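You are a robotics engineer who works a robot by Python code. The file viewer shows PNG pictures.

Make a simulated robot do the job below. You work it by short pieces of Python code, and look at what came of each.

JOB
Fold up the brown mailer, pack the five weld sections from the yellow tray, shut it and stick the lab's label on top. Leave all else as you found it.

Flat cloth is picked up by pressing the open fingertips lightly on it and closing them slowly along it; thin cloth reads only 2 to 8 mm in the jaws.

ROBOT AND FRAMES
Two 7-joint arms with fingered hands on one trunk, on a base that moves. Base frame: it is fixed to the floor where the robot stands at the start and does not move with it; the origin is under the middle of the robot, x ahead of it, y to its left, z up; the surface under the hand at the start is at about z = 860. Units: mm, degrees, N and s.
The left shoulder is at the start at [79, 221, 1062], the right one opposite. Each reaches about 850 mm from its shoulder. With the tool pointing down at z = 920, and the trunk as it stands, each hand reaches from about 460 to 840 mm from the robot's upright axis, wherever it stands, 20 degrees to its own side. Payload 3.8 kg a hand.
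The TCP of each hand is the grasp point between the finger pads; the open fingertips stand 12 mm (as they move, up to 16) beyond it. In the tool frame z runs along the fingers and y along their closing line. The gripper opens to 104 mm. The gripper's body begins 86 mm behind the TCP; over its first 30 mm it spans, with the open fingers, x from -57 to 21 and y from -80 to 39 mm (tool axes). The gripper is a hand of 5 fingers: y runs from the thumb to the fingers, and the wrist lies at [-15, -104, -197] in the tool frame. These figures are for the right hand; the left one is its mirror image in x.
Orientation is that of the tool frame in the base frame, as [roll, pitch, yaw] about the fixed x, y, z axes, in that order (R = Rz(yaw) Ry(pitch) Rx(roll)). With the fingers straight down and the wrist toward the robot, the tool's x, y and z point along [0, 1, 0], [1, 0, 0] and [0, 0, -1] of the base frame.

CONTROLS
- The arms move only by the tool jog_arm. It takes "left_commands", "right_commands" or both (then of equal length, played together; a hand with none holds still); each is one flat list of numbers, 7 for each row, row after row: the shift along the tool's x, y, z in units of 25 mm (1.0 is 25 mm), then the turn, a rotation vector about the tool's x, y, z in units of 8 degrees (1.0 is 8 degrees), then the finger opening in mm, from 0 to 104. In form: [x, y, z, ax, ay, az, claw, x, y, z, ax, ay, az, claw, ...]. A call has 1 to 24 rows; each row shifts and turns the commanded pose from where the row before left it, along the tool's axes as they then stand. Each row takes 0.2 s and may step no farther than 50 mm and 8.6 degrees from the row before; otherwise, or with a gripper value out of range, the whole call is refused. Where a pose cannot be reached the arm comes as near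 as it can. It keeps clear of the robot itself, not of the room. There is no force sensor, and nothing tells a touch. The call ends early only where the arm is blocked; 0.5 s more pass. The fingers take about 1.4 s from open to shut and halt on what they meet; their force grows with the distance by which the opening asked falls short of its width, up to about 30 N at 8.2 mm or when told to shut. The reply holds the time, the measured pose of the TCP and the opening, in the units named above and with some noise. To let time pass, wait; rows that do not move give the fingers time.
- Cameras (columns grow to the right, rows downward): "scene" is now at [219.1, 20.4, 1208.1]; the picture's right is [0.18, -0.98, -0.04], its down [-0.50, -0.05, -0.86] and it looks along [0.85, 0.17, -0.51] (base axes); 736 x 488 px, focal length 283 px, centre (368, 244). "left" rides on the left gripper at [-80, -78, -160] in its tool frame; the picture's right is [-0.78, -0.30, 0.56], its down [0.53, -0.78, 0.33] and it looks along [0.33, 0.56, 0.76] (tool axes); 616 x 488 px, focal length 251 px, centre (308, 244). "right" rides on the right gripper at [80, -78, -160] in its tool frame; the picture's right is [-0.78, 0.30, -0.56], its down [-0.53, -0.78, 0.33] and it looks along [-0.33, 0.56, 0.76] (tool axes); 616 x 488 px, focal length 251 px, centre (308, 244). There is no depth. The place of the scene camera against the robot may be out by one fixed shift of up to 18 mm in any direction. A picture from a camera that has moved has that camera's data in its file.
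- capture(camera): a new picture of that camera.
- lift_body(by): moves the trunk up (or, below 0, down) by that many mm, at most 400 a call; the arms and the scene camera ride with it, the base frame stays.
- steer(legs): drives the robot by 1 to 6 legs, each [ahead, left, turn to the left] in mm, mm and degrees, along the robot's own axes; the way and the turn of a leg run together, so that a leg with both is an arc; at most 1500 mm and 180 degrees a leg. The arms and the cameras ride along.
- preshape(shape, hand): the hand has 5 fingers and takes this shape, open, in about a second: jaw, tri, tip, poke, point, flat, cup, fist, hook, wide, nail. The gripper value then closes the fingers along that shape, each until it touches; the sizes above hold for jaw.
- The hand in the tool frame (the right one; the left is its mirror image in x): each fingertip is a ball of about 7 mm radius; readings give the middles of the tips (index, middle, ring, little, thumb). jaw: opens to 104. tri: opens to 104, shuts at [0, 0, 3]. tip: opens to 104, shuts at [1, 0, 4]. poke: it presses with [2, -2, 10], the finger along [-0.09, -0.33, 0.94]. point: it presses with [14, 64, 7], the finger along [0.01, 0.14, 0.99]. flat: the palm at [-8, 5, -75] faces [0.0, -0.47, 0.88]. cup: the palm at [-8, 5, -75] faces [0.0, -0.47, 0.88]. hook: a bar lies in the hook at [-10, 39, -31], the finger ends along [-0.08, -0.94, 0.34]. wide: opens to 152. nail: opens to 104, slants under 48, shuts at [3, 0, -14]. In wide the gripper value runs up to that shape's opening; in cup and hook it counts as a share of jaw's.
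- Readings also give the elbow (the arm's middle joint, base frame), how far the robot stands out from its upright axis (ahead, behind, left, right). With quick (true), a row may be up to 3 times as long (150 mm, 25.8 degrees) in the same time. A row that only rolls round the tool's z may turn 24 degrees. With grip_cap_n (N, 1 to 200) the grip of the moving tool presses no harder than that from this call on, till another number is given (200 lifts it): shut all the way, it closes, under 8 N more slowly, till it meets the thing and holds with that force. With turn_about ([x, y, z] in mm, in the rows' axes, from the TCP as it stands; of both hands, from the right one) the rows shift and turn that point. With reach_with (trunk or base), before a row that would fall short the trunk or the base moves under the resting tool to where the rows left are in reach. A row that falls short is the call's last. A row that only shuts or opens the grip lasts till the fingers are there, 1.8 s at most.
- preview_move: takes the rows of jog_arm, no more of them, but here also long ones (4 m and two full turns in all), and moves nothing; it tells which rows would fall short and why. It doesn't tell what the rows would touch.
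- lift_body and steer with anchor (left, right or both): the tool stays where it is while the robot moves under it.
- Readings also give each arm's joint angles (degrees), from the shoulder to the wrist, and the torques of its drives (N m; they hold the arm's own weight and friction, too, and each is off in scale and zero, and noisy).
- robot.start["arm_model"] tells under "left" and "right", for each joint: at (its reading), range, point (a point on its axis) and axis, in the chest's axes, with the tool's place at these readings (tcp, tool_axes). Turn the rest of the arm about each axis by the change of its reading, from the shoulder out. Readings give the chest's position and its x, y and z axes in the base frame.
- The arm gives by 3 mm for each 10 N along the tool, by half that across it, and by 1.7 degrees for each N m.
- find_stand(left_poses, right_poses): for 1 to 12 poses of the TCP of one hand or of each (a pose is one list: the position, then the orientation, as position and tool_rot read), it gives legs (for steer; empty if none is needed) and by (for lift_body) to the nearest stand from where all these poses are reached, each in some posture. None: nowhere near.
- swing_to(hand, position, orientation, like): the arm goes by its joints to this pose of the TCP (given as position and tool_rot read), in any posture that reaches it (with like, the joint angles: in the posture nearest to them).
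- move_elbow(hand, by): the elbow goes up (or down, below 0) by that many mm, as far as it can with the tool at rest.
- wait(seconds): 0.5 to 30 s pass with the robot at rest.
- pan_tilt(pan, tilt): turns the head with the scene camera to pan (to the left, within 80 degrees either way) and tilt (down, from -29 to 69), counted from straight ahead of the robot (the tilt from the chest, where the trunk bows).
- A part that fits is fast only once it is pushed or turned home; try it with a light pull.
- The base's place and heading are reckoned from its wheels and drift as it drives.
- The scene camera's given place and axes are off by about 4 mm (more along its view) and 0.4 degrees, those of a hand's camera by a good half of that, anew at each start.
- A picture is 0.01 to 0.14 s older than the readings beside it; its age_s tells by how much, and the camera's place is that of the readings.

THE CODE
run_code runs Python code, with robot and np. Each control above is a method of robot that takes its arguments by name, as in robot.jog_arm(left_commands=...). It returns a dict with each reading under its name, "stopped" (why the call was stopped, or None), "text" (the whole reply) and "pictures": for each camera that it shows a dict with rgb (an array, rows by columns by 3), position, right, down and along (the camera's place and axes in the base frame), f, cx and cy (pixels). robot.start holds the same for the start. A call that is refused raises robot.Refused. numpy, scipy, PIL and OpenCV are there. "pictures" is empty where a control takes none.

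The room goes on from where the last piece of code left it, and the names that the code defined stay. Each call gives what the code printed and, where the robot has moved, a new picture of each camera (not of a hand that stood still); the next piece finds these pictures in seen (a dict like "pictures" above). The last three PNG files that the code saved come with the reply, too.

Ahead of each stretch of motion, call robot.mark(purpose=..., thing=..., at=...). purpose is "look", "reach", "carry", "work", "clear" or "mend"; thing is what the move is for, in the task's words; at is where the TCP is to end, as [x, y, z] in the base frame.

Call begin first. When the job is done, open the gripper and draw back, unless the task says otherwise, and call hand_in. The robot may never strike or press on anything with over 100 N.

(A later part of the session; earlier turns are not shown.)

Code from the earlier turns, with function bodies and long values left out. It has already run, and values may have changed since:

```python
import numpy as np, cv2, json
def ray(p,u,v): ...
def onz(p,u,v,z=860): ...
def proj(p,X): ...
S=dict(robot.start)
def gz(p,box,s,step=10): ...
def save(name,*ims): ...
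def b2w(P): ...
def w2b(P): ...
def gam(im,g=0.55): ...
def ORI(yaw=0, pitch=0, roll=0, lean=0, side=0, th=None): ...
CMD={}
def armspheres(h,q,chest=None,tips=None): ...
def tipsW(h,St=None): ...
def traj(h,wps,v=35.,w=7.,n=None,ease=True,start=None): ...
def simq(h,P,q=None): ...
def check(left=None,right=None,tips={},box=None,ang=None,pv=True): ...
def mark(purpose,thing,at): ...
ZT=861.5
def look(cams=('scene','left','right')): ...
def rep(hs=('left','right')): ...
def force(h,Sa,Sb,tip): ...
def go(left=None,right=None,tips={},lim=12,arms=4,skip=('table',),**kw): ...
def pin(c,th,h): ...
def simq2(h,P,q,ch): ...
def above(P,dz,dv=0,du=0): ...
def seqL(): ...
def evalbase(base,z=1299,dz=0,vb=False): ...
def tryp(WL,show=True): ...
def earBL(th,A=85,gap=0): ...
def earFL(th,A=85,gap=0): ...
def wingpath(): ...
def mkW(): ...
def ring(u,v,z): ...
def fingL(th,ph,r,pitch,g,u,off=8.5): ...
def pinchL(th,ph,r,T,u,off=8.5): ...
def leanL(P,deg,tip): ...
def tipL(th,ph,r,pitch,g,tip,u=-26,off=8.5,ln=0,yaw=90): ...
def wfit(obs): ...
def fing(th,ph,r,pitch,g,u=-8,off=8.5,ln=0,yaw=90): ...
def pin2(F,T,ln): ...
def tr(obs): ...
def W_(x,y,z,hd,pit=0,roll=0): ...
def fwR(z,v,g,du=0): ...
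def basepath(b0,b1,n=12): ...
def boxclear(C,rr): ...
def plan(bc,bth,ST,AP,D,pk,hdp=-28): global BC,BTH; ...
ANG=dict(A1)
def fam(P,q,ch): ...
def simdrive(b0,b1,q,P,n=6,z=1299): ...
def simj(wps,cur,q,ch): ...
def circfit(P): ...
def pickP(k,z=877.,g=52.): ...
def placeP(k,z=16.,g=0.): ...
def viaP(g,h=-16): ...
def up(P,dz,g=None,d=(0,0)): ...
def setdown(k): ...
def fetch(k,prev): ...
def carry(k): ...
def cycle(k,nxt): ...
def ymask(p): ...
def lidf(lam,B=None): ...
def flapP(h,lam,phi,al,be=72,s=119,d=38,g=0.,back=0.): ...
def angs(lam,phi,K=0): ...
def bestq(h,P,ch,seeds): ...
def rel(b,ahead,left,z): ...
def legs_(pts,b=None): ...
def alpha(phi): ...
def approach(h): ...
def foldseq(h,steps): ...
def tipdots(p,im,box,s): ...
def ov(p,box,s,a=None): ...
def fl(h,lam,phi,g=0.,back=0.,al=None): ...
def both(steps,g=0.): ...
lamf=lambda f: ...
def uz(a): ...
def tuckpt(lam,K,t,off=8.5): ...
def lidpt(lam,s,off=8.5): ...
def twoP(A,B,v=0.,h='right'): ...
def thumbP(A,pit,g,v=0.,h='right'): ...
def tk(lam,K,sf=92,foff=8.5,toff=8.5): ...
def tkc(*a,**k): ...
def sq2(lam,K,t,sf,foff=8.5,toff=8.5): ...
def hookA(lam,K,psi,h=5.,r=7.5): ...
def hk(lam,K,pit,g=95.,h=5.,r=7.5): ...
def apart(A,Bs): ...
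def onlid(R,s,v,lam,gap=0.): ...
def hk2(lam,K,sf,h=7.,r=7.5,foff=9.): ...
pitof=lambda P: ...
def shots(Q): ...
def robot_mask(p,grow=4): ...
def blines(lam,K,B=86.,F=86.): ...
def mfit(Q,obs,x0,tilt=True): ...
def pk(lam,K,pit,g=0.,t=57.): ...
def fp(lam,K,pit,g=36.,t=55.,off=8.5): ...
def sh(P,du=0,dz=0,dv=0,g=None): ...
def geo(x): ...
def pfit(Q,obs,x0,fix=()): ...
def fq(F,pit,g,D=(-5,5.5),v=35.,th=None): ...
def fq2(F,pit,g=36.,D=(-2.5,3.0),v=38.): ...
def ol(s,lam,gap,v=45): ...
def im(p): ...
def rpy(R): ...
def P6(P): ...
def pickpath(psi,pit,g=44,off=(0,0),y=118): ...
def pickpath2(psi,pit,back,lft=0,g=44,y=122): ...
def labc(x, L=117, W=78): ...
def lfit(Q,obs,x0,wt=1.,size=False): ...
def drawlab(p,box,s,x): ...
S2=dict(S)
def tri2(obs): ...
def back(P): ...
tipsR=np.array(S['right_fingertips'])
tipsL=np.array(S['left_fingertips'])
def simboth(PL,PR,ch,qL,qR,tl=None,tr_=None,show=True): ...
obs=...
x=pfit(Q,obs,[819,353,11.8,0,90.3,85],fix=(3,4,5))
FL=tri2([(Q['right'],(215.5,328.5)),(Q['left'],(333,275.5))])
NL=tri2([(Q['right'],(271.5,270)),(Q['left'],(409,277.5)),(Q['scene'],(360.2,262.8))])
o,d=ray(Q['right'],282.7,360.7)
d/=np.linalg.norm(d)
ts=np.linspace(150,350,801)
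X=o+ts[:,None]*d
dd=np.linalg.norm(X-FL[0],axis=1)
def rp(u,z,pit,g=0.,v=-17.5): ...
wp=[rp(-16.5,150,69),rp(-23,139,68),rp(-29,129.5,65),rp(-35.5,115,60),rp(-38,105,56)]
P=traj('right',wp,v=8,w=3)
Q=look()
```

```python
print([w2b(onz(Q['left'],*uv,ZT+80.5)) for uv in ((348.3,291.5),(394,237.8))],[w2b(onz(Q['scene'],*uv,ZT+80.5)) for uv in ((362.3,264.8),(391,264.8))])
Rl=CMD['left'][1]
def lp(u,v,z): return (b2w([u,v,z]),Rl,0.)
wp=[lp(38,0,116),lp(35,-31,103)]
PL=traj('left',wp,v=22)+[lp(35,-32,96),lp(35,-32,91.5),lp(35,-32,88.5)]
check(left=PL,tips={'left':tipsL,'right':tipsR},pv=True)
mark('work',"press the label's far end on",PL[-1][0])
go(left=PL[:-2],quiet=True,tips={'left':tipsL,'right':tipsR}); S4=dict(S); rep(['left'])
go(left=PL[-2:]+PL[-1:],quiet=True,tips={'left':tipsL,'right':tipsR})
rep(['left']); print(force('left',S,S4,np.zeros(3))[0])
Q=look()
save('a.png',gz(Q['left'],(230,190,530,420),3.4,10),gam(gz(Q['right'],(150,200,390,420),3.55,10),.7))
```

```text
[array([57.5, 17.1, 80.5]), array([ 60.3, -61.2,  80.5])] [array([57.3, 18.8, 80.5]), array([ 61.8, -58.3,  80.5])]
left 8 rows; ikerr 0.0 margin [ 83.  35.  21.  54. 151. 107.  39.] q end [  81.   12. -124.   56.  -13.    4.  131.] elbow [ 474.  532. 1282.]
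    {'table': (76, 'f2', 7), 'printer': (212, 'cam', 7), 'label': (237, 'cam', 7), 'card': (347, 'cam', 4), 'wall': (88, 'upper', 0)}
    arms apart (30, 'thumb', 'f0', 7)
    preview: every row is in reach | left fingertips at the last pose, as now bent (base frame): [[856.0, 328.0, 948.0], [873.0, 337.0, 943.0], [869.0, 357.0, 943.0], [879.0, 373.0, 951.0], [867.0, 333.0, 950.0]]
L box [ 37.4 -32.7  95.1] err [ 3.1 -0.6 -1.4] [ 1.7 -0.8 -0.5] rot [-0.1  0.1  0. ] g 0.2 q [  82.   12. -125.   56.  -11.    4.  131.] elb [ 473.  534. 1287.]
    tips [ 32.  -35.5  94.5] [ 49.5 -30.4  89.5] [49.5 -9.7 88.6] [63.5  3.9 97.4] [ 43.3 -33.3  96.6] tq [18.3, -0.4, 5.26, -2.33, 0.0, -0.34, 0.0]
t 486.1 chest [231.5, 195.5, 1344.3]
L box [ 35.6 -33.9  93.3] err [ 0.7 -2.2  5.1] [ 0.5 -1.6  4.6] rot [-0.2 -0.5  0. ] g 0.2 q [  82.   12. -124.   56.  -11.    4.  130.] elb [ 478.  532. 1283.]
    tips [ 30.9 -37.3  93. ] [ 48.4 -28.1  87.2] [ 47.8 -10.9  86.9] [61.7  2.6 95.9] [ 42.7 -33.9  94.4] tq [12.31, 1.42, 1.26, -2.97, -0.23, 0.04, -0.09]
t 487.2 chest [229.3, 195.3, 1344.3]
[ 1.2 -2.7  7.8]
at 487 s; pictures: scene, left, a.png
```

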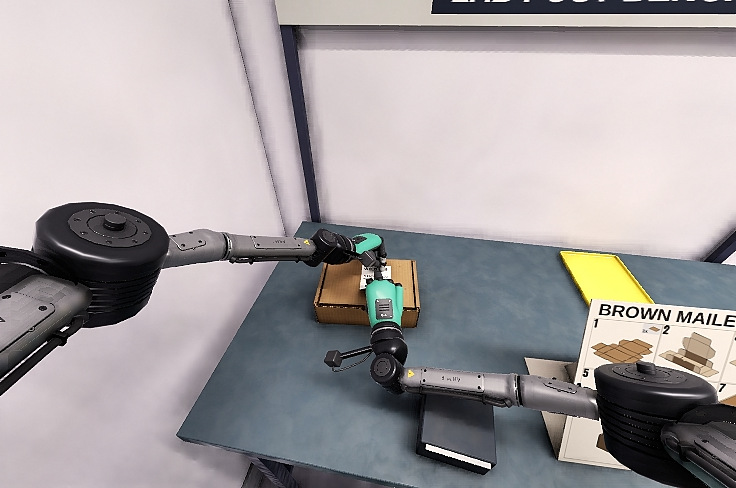

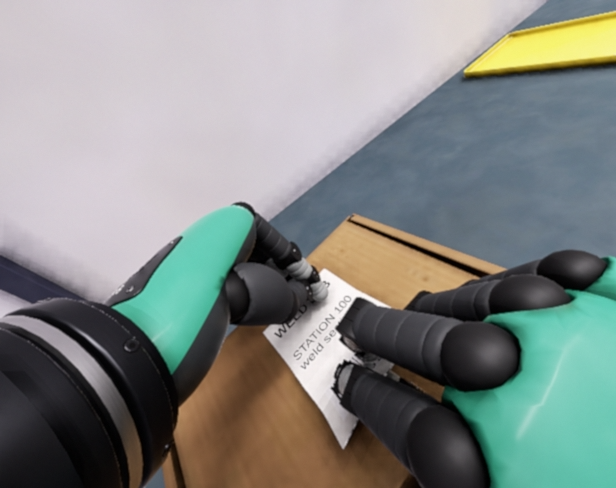

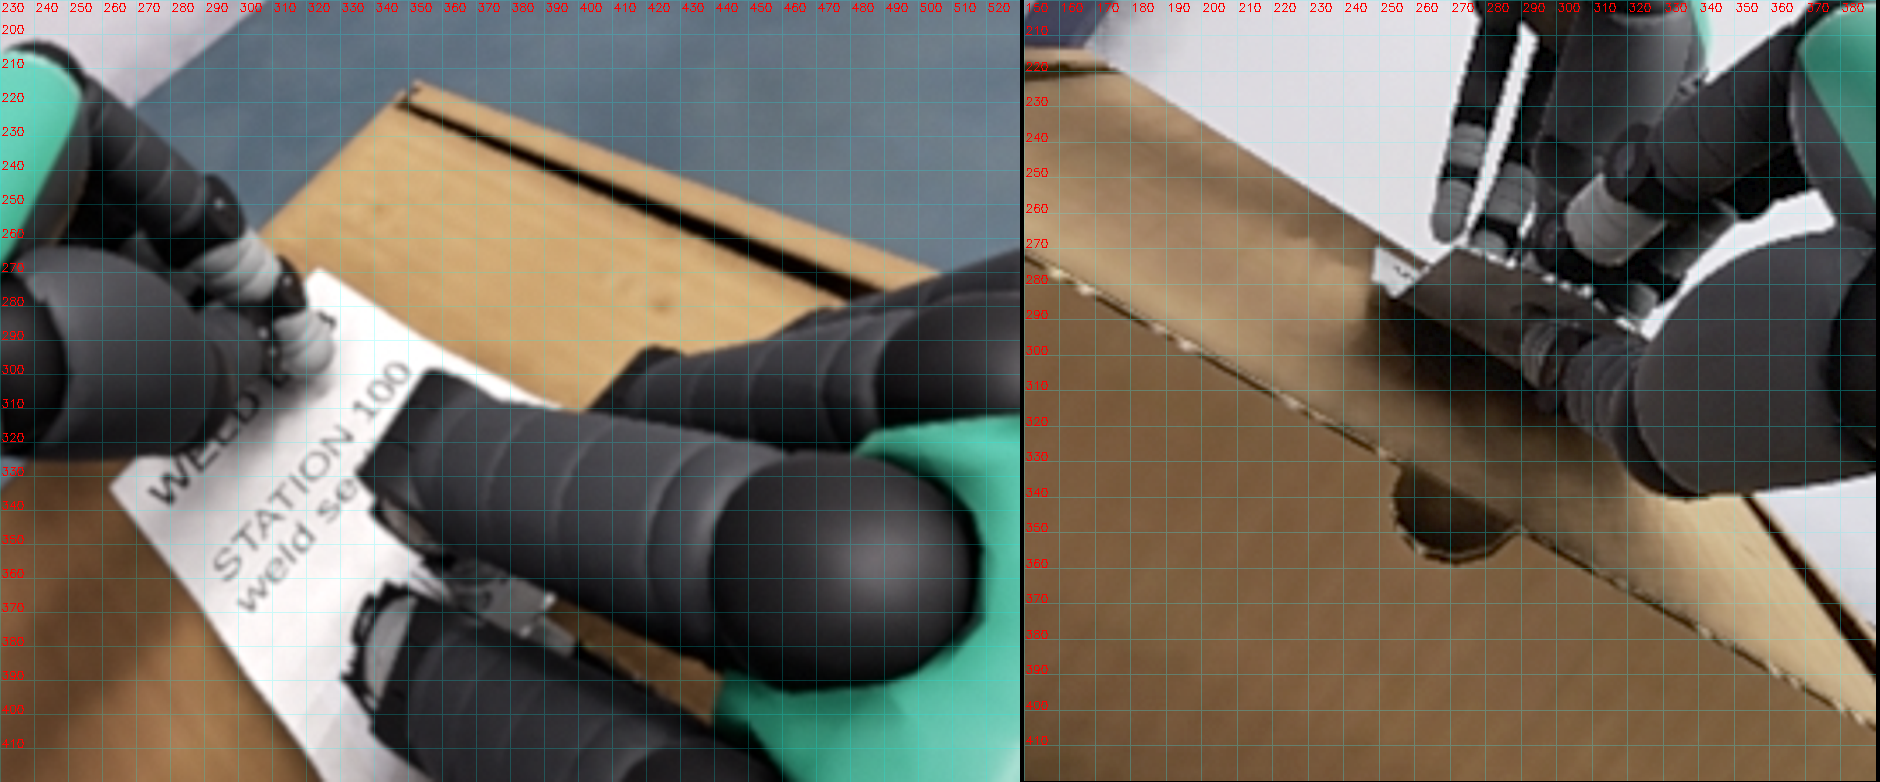

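```python
pr=CMD['right']
P=[sh(pr,0,2,g=8.),sh(pr,-1,4.5,g=16.),sh(pr,-7,5,g=16.),sh(pr,-17,5,g=16.),sh(pr,-28,6,g=16.),sh(pr,-34,8,g=16.)]
check(right=P,tips={'left':tipsL,'right':tipsR},box=True,pv=False)
mark('clear',"lab's label",P[-1][0])
go(right=P,quiet=True,tips={'left':tipsL,'right':tipsR},grip_cap_n=28)
rep(); 
Q=look()
save('a.png',gz(Q['left'],(230,240,500,488),3.3,10),gam(gz(Q['right'],(150,200,390,420),3.7,10),.7))
save('b.png',gz(Q['scene'],(305,235,425,335),8,5))
```

```text
right 6 rows; ikerr 0.0 margin [108.  46.  53.  54. 109.  39.  56.] q end [ 42.  26. -94.  90. -55. -76. 113.] elbow [ 530.  -56. 1138.]
    {'table': (86, 'wrist', 0), 'printer': (31, 'wrist', 0), 'label': (43, 'wrist', 0), 'card': (100, 'upper', 0), 'wall': (361, 'cam', 0)}
    arms apart (31, 'thumb', 'f0', 0)
    box right {'L': (13, 'thumb', 0), 'K': (17, 'thumb', 0)}
L box [ 37.3 -32.3  92.6] err [1.8 0.5 4.8] [ 2.8 -1.1  3.4] rot [-0.  -0.2  0.1] g 0.2 q [  82.   12. -124.   56.  -11.    4.  130.] elb [ 474.  529. 1283.]
    tips [ 31.7 -36.5  92.3] [ 47.9 -26.6  87.9] [50.6 -9.4 87.9] [63.3  4.3 95.1] [ 45.9 -34.9  98.7] tq [12.94, -1.42, 2.6, -1.25, -0.05, 0.41, 0.06]
R box [-70.6 -17.3 111. ] err [ 1.7  1.4 -0. ] [ 1.2 -1.  -1. ] rot [-0.1  0.1  0.2] g 15.4 q [ 43.  26. -95.  90. -55. -76. 114.] elb [ 536.  -56. 1139.]
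    tips [-59.2  -7.3 121.2] [-57.9 -24.2 122.3] [-116.8  -48.1  136.9] [-122.8  -58.9  139.4] [-77.3 -17.6  95.4] tq [11.78, 0.98, 5.3, 4.0, -1.06, -0.62, 0.1]
t 489.8 chest [230.4, 194.9, 1342.8]
at 490 s; pictures: scene, right, a.png, b.png
```

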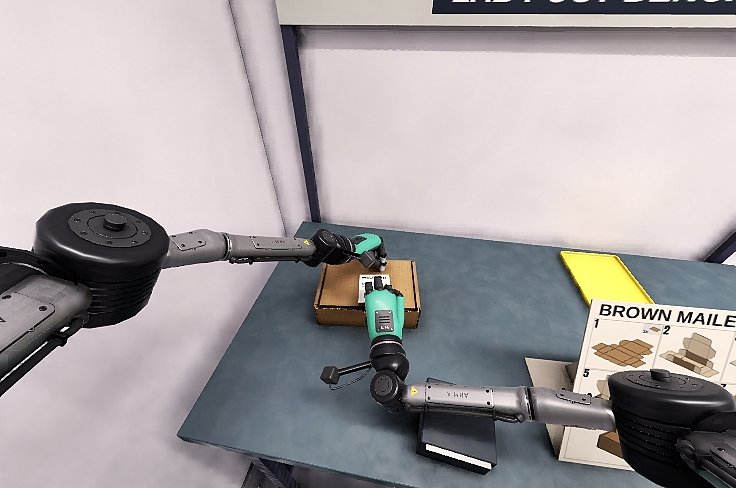

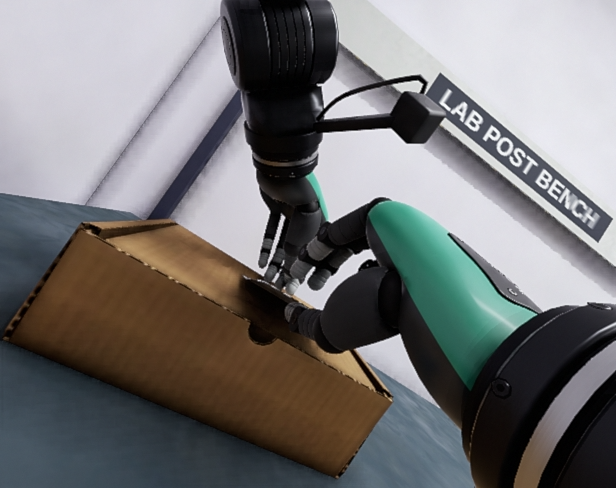

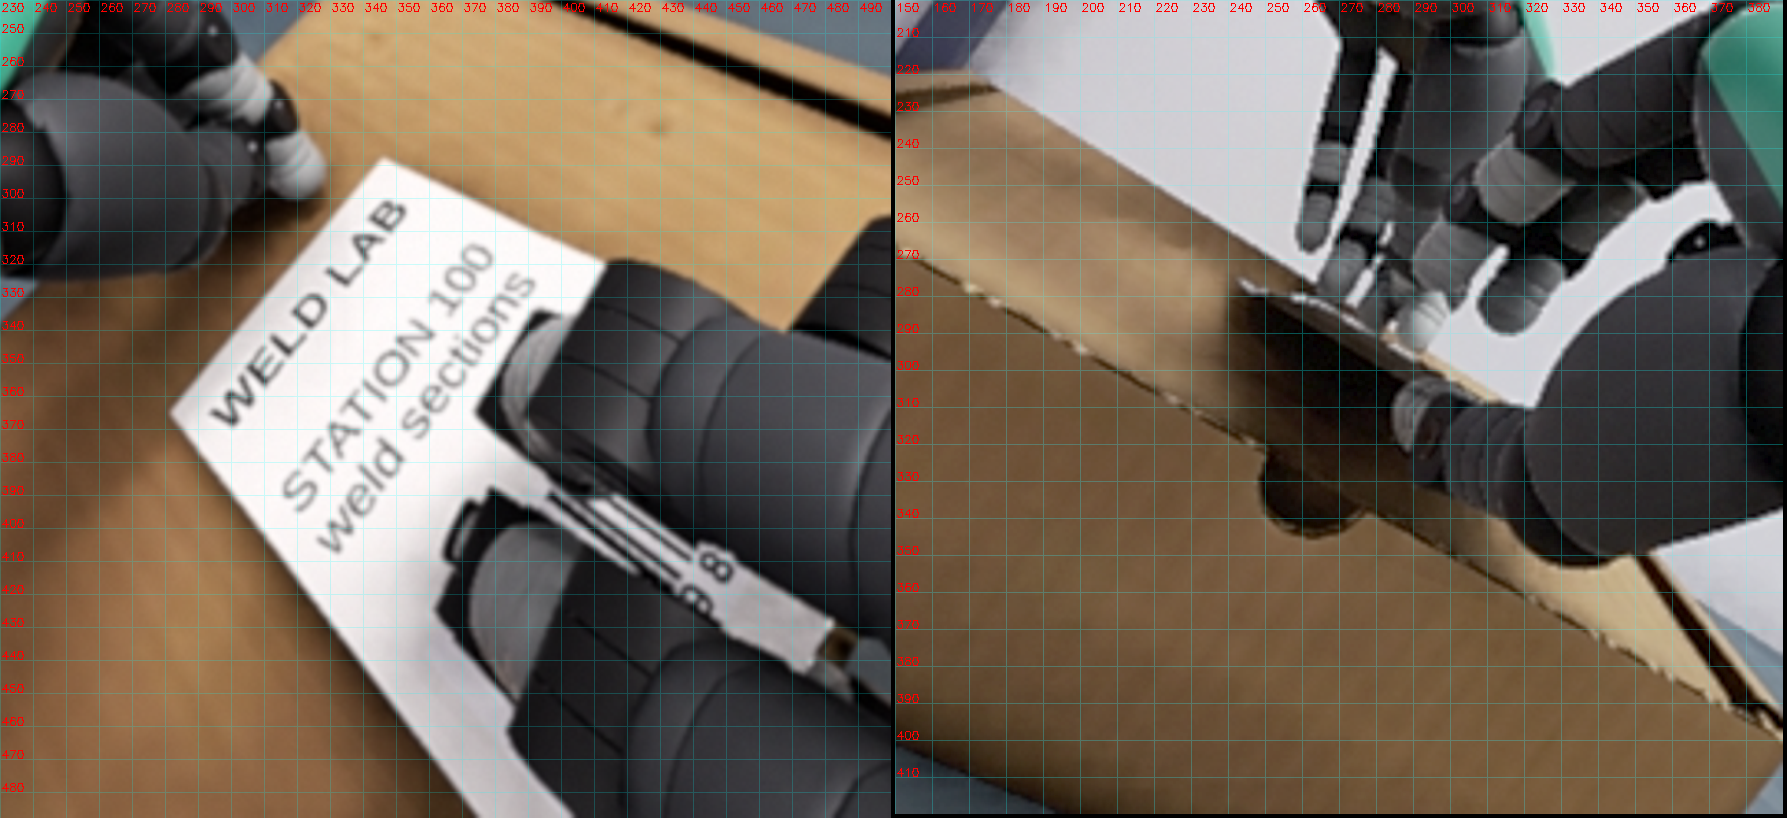

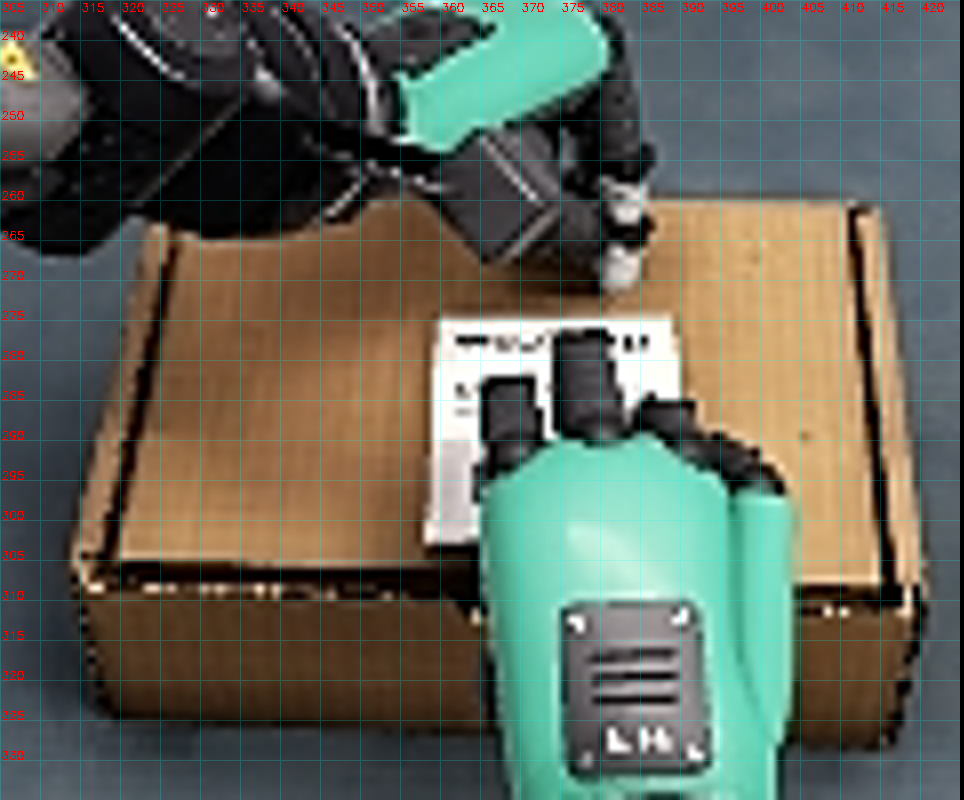

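```python
save('a.png',gam(gz(Q['right'],(230,260,340,350),9,10),.5))
save('b.png',gam(gz(Q['left'],(360,370,560,488),7,10),.6))
print(S['right_fingertips'],S['right_grip_width']); print(force('right',S,S2,np.zeros(3)))
print([w2b(onz(Q['left'],*uv,ZT+80.5)) for uv in ((281.3,365),(346.3,287.5))],[w2b(onz(Q['scene'],*uv,ZT+80.5)) for uv in ((360,274.8),(389,274.5))])
print(proj(Q['left'],tipsW('right')),proj(Q['right'],tipsW('right')))
NL=tri2([(Q['right'],(262,279)),(Q['scene'],(358,303))]); print(w2b(NL[0]),NL[1])
NL=tri2([(Q['right'],(243,275.5)),(Q['scene'],(358,303))]); print(w2b(NL[0]),NL[1])
```

```text
[[8.7, 15.4, 4.5], [-8.3, 16.0, 3.5], [-25.7, -6.2, -55.3], [-35.8, -8.1, -62.6], [0.4, -16.7, 3.2]] 15.4
(array([-4.1, -1.9, -1. ]), array([ 1.3, -0.7,  0.1,  0.9,  0.2, -0. , -0.1]))
[array([22.9, 23.6, 80.5]), array([ 26.9, -52.7,  80.5])] [array([20.4, 22. , 80.5]), array([ 25.9, -53.1,  80.5])]
[[386.2 413. ]
 [407.4 377.1]
 [664.8 456.4]
 [728.2 439.4]
 [446.6 440.4]] [[298.3 270.3]
 [315.7 279.9]
 [383.4 303.8]
 [404.2 312.7]
 [294.  312.5]]
[-89.5  17.8 106.4] 1.4
[-82.9  23.5  99.5] 8.6
at 490 s; pictures: a.png, b.png
```

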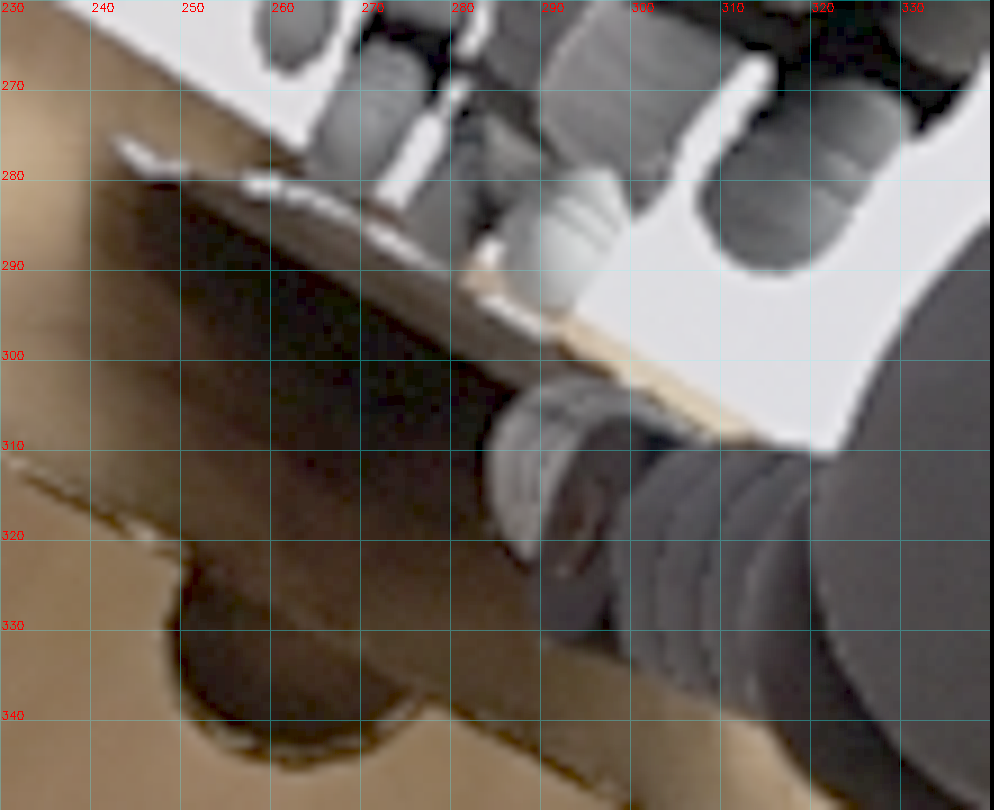

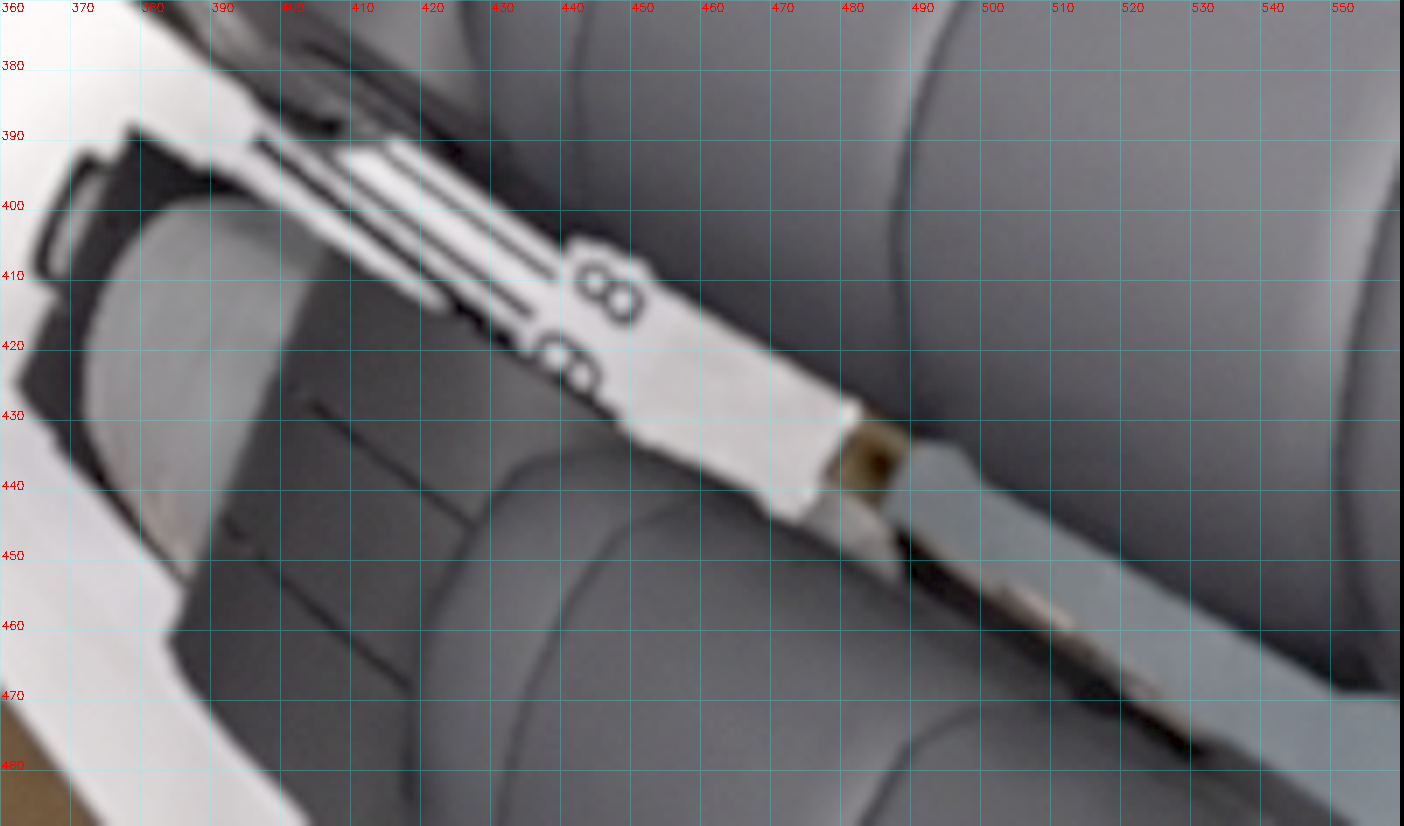

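```python
obs=[('scene','F',3,(314.8,308)),('scene','F',0,(418.5,311.6)),('scene','F',(1,2),[(322,325),(360,326.5),(412,328.6)]),('scene','L',(0,3),[(390,260),(405,260.4)]),('scene','L',0,(411.5,261))]
x=pfit(Q,obs,[816,356,12.5,0,90.3,85],fix=(3,4,5))
BC=x[:2].copy(); BTH=float(x[2])
print([w2b(onz(Q['left'],*uv,ZT+80.5)) for uv in ((281.3,365),(346.3,287.5))],[w2b(onz(Q['scene'],*uv,ZT+80.5)) for uv in ((360,274.8),(389,274.5))])
pl=CMD['left']; pr=CMD['right']
PL=[sh(pl,0,8),sh(pl,-1,17),sh(pl,-2,20)]+[sh(pl,-2,20)]*5
PR=[pr,pr,sh(pr,4,1),sh(pr,12,1.5),sh(pr,21,1.5),sh(pr,29,1),sh(pr,33,0),sh(pr,34,0)]
mark('mend',"lab's label",PR[-1][0])
go(left=PL,right=PR,quiet=True)
rep()
Q=look()
save('a.png',gz(Q['left'],(230,240,500,488),3.3,10),gam(gz(Q['right'],(150,200,390,420),3.7,10),.7))
save('b.png',gz(Q['scene'],(305,235,425,335),8,5))
```

```text
x [816.4 354.2  12.3   0.   90.3  85. ] res [ 0.1 -0.5  0.5  0.8 -0.1  0.3  0.7 -0.4 -0.3 -0.8 -0.8  0.   0.   0. ]
[array([25.6, 24.5, 80.5]), array([ 29. , -51.8,  80.5])] [array([23.1, 23. , 80.5]), array([ 28. , -52.2,  80.5])]
L box [ 37.3 -31.5 107.6] err [ 2.2 -0.  -0.7] [ 1.7 -0.8 -1. ] rot [-0.   0.1  0.1] g 0.2 q [  85.   13. -126.   59.  -10.    3.  132.] elb [ 474.  538. 1300.]
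    tips [ 31.7 -35.8 107.4] [ 46.6 -27.4 102.9] [ 51.   -8.  102.3] [ 63.6   4.9 110. ] [ 46.2 -35.3 113.5] tq [18.17, -0.64, 5.32, -3.29, 0.08, -0.28, 0.05]
R box [-34.5 -15.1 110.7] err [ 1.1  0.8 -0.8] [ 1.1  0.7 -0.8] rot [-0.1  0.1  0.2] g 18.1 q [ 45.  24. -94.  85. -53. -72. 116.] elb [ 540.  -43. 1149.]
    tips [-23.1  -5.2 120.9] [-21.8 -22.2 122. ] [-80.9 -45.6 136.6] [-87.  -56.4 139.2] [-42.1 -16.2  95.9] tq [12.12, 0.86, 5.59, 3.58, -0.97, -0.72, 0.07]
t 492.4 chest [231.3, 196.1, 1344.2]
at 492 s; pictures: scene, right, left, a.png, b.png
```

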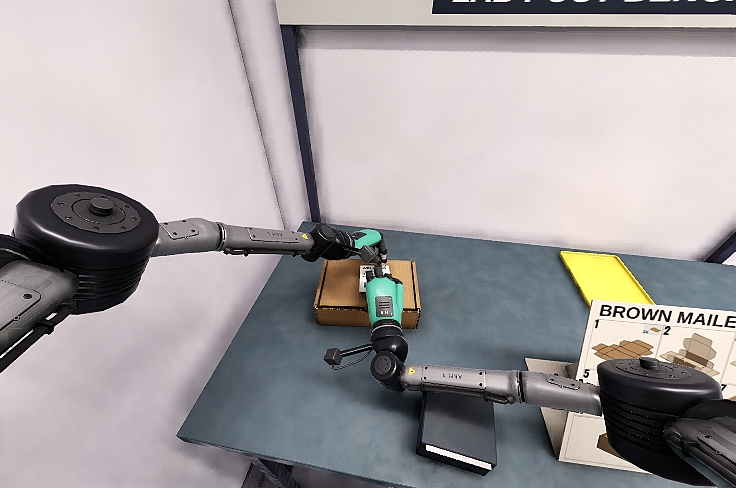

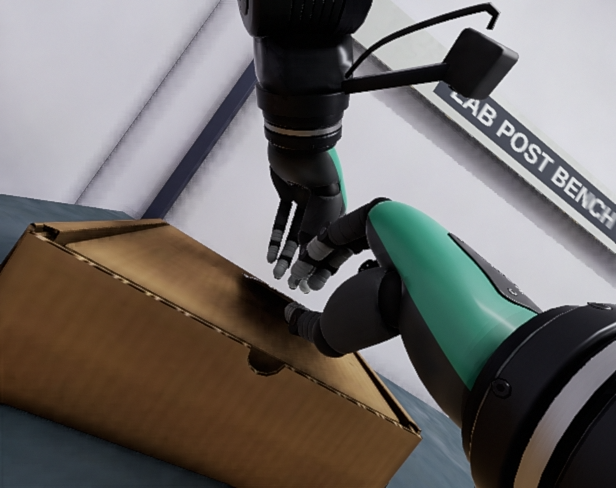

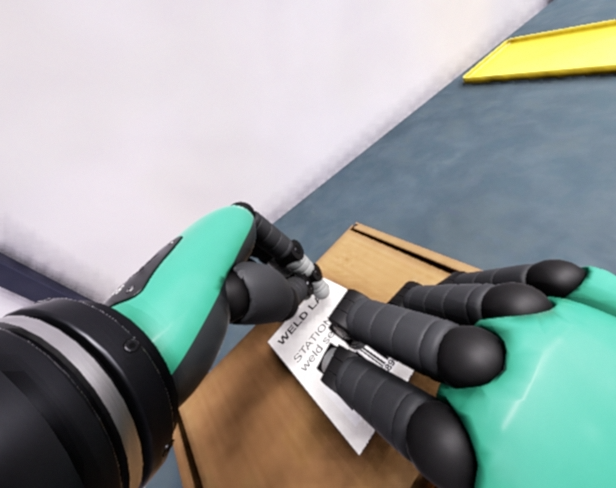

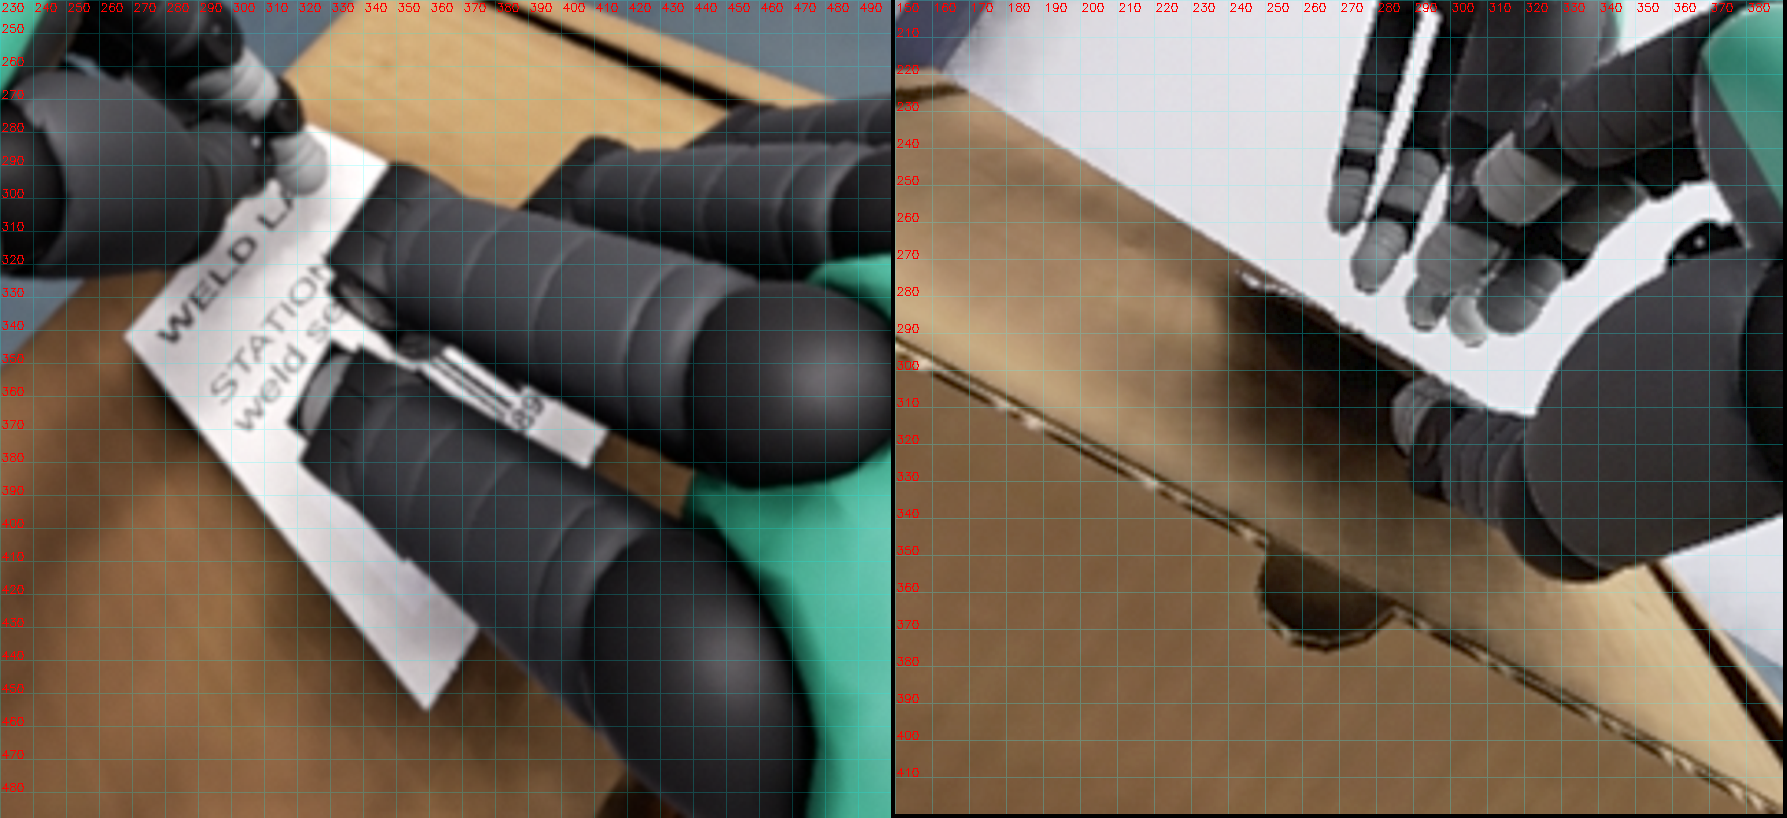

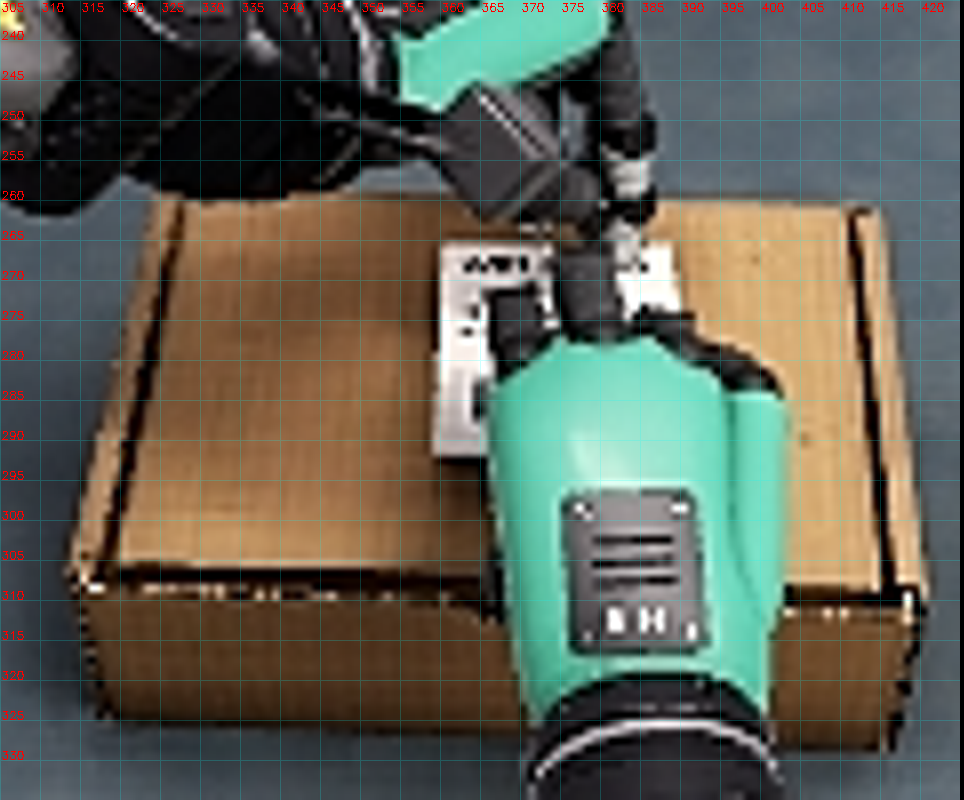

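```python
print([w2b(onz(Q['left'],*uv,ZT+80.5)) for uv in ((267.5,342),(324,277.5))],[w2b(onz(Q['scene'],*uv,ZT+80.5)) for uv in ((360,265.2),(388.7,265.2))])
S4=dict(S)
pl=CMD['left']; pr=CMD['right']; print(w2b(pl[0]))
Rl=pl[1]
PL=[lp(29,-29,101),lp(27,-28,94),lp(27,-28,89.5),lp(27,-28,86.5),lp(27,-28,86.5)]
def opn(g,du=0,dz=0): 
    P=sh(pr,du,dz); return (P[0]+P[1][:,1]*(g-16)/2,P[1],float(g))
tipsL=np.array(S['left_fingertips'])
def tipsTri(g): return np.array([[8.7,7.5+g/2,4.3],[-8.7,8+g/2,3.8],[-25.5,-7,-55],[-36,-8,-62],[0,-8.5-g/2,2.5]])
for g in (30,40,50):
    check(left=[PL[-1]],right=[opn(g)],tips={'left':tipsL,'right':tipsTri(g)},box=True,pv=False)
```

```text
[array([57.9, 24.4, 80.5]), array([ 61.7, -52.1,  80.5])] [array([59. , 25.7, 80.5]), array([ 62.9, -51.4,  80.5])]
[ 35.3 -31.1 108.5]
left 1 rows; ikerr 0.0 margin [ 88.  37.  23.  58. 153. 114.  42.] q end [  82.   14. -124.   60.  -11.    1.  130.] elbow [ 470.  542. 1285.]
    {'table': (75, 'f2', 0), 'printer': (207, 'cam', 0), 'label': (231, 'cam', 0), 'card': (348, 'cam', 0), 'wall': (128, 'upper', 0)}
right 1 rows; ikerr 0.0 margin [112.  47.  53.  59. 111.  43.  57.] q end [ 46.  24. -94.  85. -53. -72. 115.] elbow [ 543.  -43. 1147.]
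    {'table': (90, 'thumb', 0), 'printer': (41, 'wrist', 0), 'label': (51, 'wrist', 0), 'card': (96, 'upper', 0), 'wall': (359, 'cam', 0)}
    arms apart (1, 'thumb', 'f0', 0)
    box left {'L': (-5, 'f2', 0)}
    box right {'L': (11, 'thumb', 0), 'K': (17, 'thumb', 0)}
left 1 rows; ikerr 0.0 margin [ 88.  37.  23.  58. 153. 114.  42.] q end [  82.   14. -124.   60.  -11.    1.  130.] elbow [ 470.  542. 1285.]
    {'table': (75, 'f2', 0), 'printer': (207, 'cam', 0), 'label': (231, 'cam', 0), 'card': (348, 'cam', 0), 'wall': (128, 'upper', 0)}
right 1 rows; ikerr 0.0 margin [112.  47.  53.  58. 112.  43.  57.] q end [ 46.  24. -94.  86. -52. -72. 115.] elbow [ 545.  -44. 1149.]
    {'table': (90, 'thumb', 0), 'printer': (44, 'wrist', 0), 'label': (55, 'wrist', 0), 'card': (96, 'upper', 0), 'wall': (359, 'cam', 0)}
    arms apart (-7, 'thumb', 'f0', 0)
    box left {'L': (-5, 'f2', 0)}
    box right {'L': (11, 'thumb', 0), 'K': (18, 'thumb', 0)}
left 1 rows; ikerr 0.0 margin [ 88.  37.  23.  58. 153. 114.  42.] q end [  82.   14. -124.   60.  -11.    1.  130.] elbow [ 470.  542. 1285.]
    {'table': (75, 'f2', 0), 'printer': (207, 'cam', 0), 'label': (231, 'cam', 0), 'card': (348, 'cam', 0), 'wall': (128, 'upper', 0)}
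right 1 rows; ikerr 0.0 margin [113.  48.  54.  58. 112.  44.  58.] q end [ 47.  25. -93.  86. -52. -71. 114.] elbow [ 546.  -44. 1151.]
    {'table': (90, 'thumb', 0), 'printer': (48, 'wrist', 0), 'label': (58, 'wrist', 0), 'card': (95, 'upper', 0), 'wall': (358, 'cam', 0)}
    arms apart (-11, 'thumb', 'f0', 0)
    box left {'L': (-5, 'f2', 0)}
    box right {'L': (11, 'thumb', 0)}
at 492 s; pictures: none, as the robot has not moved
```

```python
for u,v in ((30,-8),(32,-12),(28,-6),(34,-16)):
  for g in (36,50):
    print(u,v,g,end=' '); 
    sL=simq('left',[lp(u,v,92)])[-1][0]; sR=simq('right',[opn(g)])[-1][0]
    (A,ra,na),(B,rb,nb)=armspheres('left',sL,tips=tipsL),armspheres('right',sR,tips=tipsTri(g))
    D=np.linalg.norm(A[:,None]-B[None],axis=2)-ra[:,None]-rb[None]; j,k=np.unravel_index(D.argmin(),D.shape); print('apart',D[j,k].round(),na[j],nb[k],w2b(A[j]),ra[j],w2b(B[k]),rb[k])
```

```text
30 -8 36 apart 12.0 thumb f0 [  6.2  22.4 149.7] 16.0 [-13.1  -4.9 138.5] 7.0
30 -8 50 apart 6.0 thumb f0 [  6.2  22.4 149.7] 16.0 [ -5.3  -4.2 150.1] 7.0
32 -12 36 apart 11.0 thumb f0 [  8.2  18.4 149.7] 16.0 [-13.1  -4.9 138.5] 7.0
32 -12 50 apart 3.0 thumb f0 [  8.2  18.4 149.7] 16.0 [ -5.3  -4.2 150.1] 7.0
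28 -6 36 apart 13.0 thumb f0 [  9.3  17.3 134.8] 12.0 [-13.1  -4.9 138.5] 7.0
28 -6 50 apart 7.0 thumb f0 [  4.2  24.4 149.7] 16.0 [ -5.3  -4.2 150.1] 7.0
34 -16 36 apart 9.0 thumb f0 [ 10.2  14.4 149.7] 16.0 [-13.1  -4.9 138.5] 7.0
34 -16 50 apart 1.0 thumb f0 [ 10.2  14.4 149.7] 16.0 [ -5.3  -4.2 150.1] 7.0
at 492 s; pictures: none, as the robot has not moved
```

```python
PL=[lp(32,-16,104),lp(30,-10,96),lp(30,-10,90),lp(30,-10,86.5),lp(30,-10,86),lp(30,-10,86),lp(30,-10,86)]
mark('work',"press the label's far end on",PL[-1][0])
go(left=PL,quiet=True,tips={'left':tipsL,'right':tipsTri(16)})
print('FL',force('left',S,S4,np.zeros(3))[0]); rep()
S2=dict(S); Qa=look()
P=[opn(22),opn(29),opn(36),opn(36)]
mark('clear',"lab's label",P[-1][0])
go(right=P,quiet=True,tips={'left':tipsL,'right':tipsTri(36)},arms=0)
print('FR',force('right',S,S2,np.zeros(3))[0]); S2=dict(S); Qb=look()
P=[opn(36,-3),opn(36,-7)]
go(right=P,quiet=True,tips={'left':tipsL,'right':tipsTri(36)},arms=0)
print('FR',force('right',S,S2,np.zeros(3))[0],'FL',force('left',S,S4,np.zeros(3))[0]); rep()
Q=look()
save('a.png',*[gz(q['left'],(240,260,440,488),3,10) for q in (Qa,Qb,Q)])
save('b.png',*[gam(gz(q['right'],(210,230,350,370),4.3,10),.6) for q in (Qa,Qb,Q)])
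save('c.png',*[gz(q['scene'],(340,250,425,335),7,5) for q in (Qa,Qb,Q)])
```

```text
FL [-1.7  1.3 12. ]
L box [32.2 -9.5 92.4] err [2.3 0.8 6.4] [2.1 0.2 6.4] rot [-0.1 -0.4  0.2] g 0.2 q [  82.   17. -122.   60.  -12.    3.  128.] elb [ 464.  551. 1288.]
    tips [ 26.6 -13.7  92.1] [41.7 -3.9 88.6] [44.3 14.1 87.8] [58.4 27.  94.9] [ 41.  -13.2  98.4] tq [11.63, -0.12, 1.0, -2.06, -0.17, -0.01, -0.08]
R box [-35.2 -15.5 111.4] err [-0.2  1.1 -0.9] [ 1.  -0.4  0.7] rot [-0.1 -0.   0.3] g 17.2 q [ 45.  24. -94.  84. -54. -72. 116.] elb [ 543.  -42. 1146.]
    tips [-23.8  -5.6 121.6] [-22.5 -22.5 122.7] [-81.6 -46.1 137.2] [-87.6 -56.9 139.8] [-42.3 -16.4  95.9] tq [12.41, 0.45, 5.18, 3.89, -1.05, -0.81, 0.07]
t 494.3 chest [229.9, 195.7, 1345.2]
FR [-3.4 -1.6  0.8]
FR [ 1.7  0.8 -0.3] FL [-1.   1.2 11.9]
L box [32.4 -9.2 92.6] err [2.3 0.9 6.4] [2.5 0.7 6.7] rot [-0.1 -0.4  0.2] g 0.2 q [  82.   17. -122.   60.  -12.    3.  128.] elb [ 464.  551. 1288.]
    tips [ 26.8 -13.4  92.3] [42.  -3.6 88.7] [44.6 14.4 87.9] [58.6 27.3 95.1] [ 41.2 -12.9  98.6] tq [10.96, -0.21, 1.12, -2.1, -0.17, 0.14, -0.09]
R box [-35.2 -14.6 119.2] err [ 1.1  0.7 -1.6] [2.5 0.7 0.3] rot [-0.1 -0.   0.3] g 33.7 q [ 46.  24. -94.  86. -53. -72. 115.] elb [ 540.  -44. 1148.]
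    tips [-19.1  -4.  137.9] [-17.1 -21.  137.3] [-81.6 -45.2 145. ] [-87.7 -55.9 147.5] [-47.6 -17.3  96. ] tq [12.27, 0.03, 5.35, 3.27, -1.11, -0.69, 0.12]
t 496.7 chest [229.6, 195.4, 1345.2]
at 497 s; pictures: scene, right, left, a.png, b.png, c.png
```

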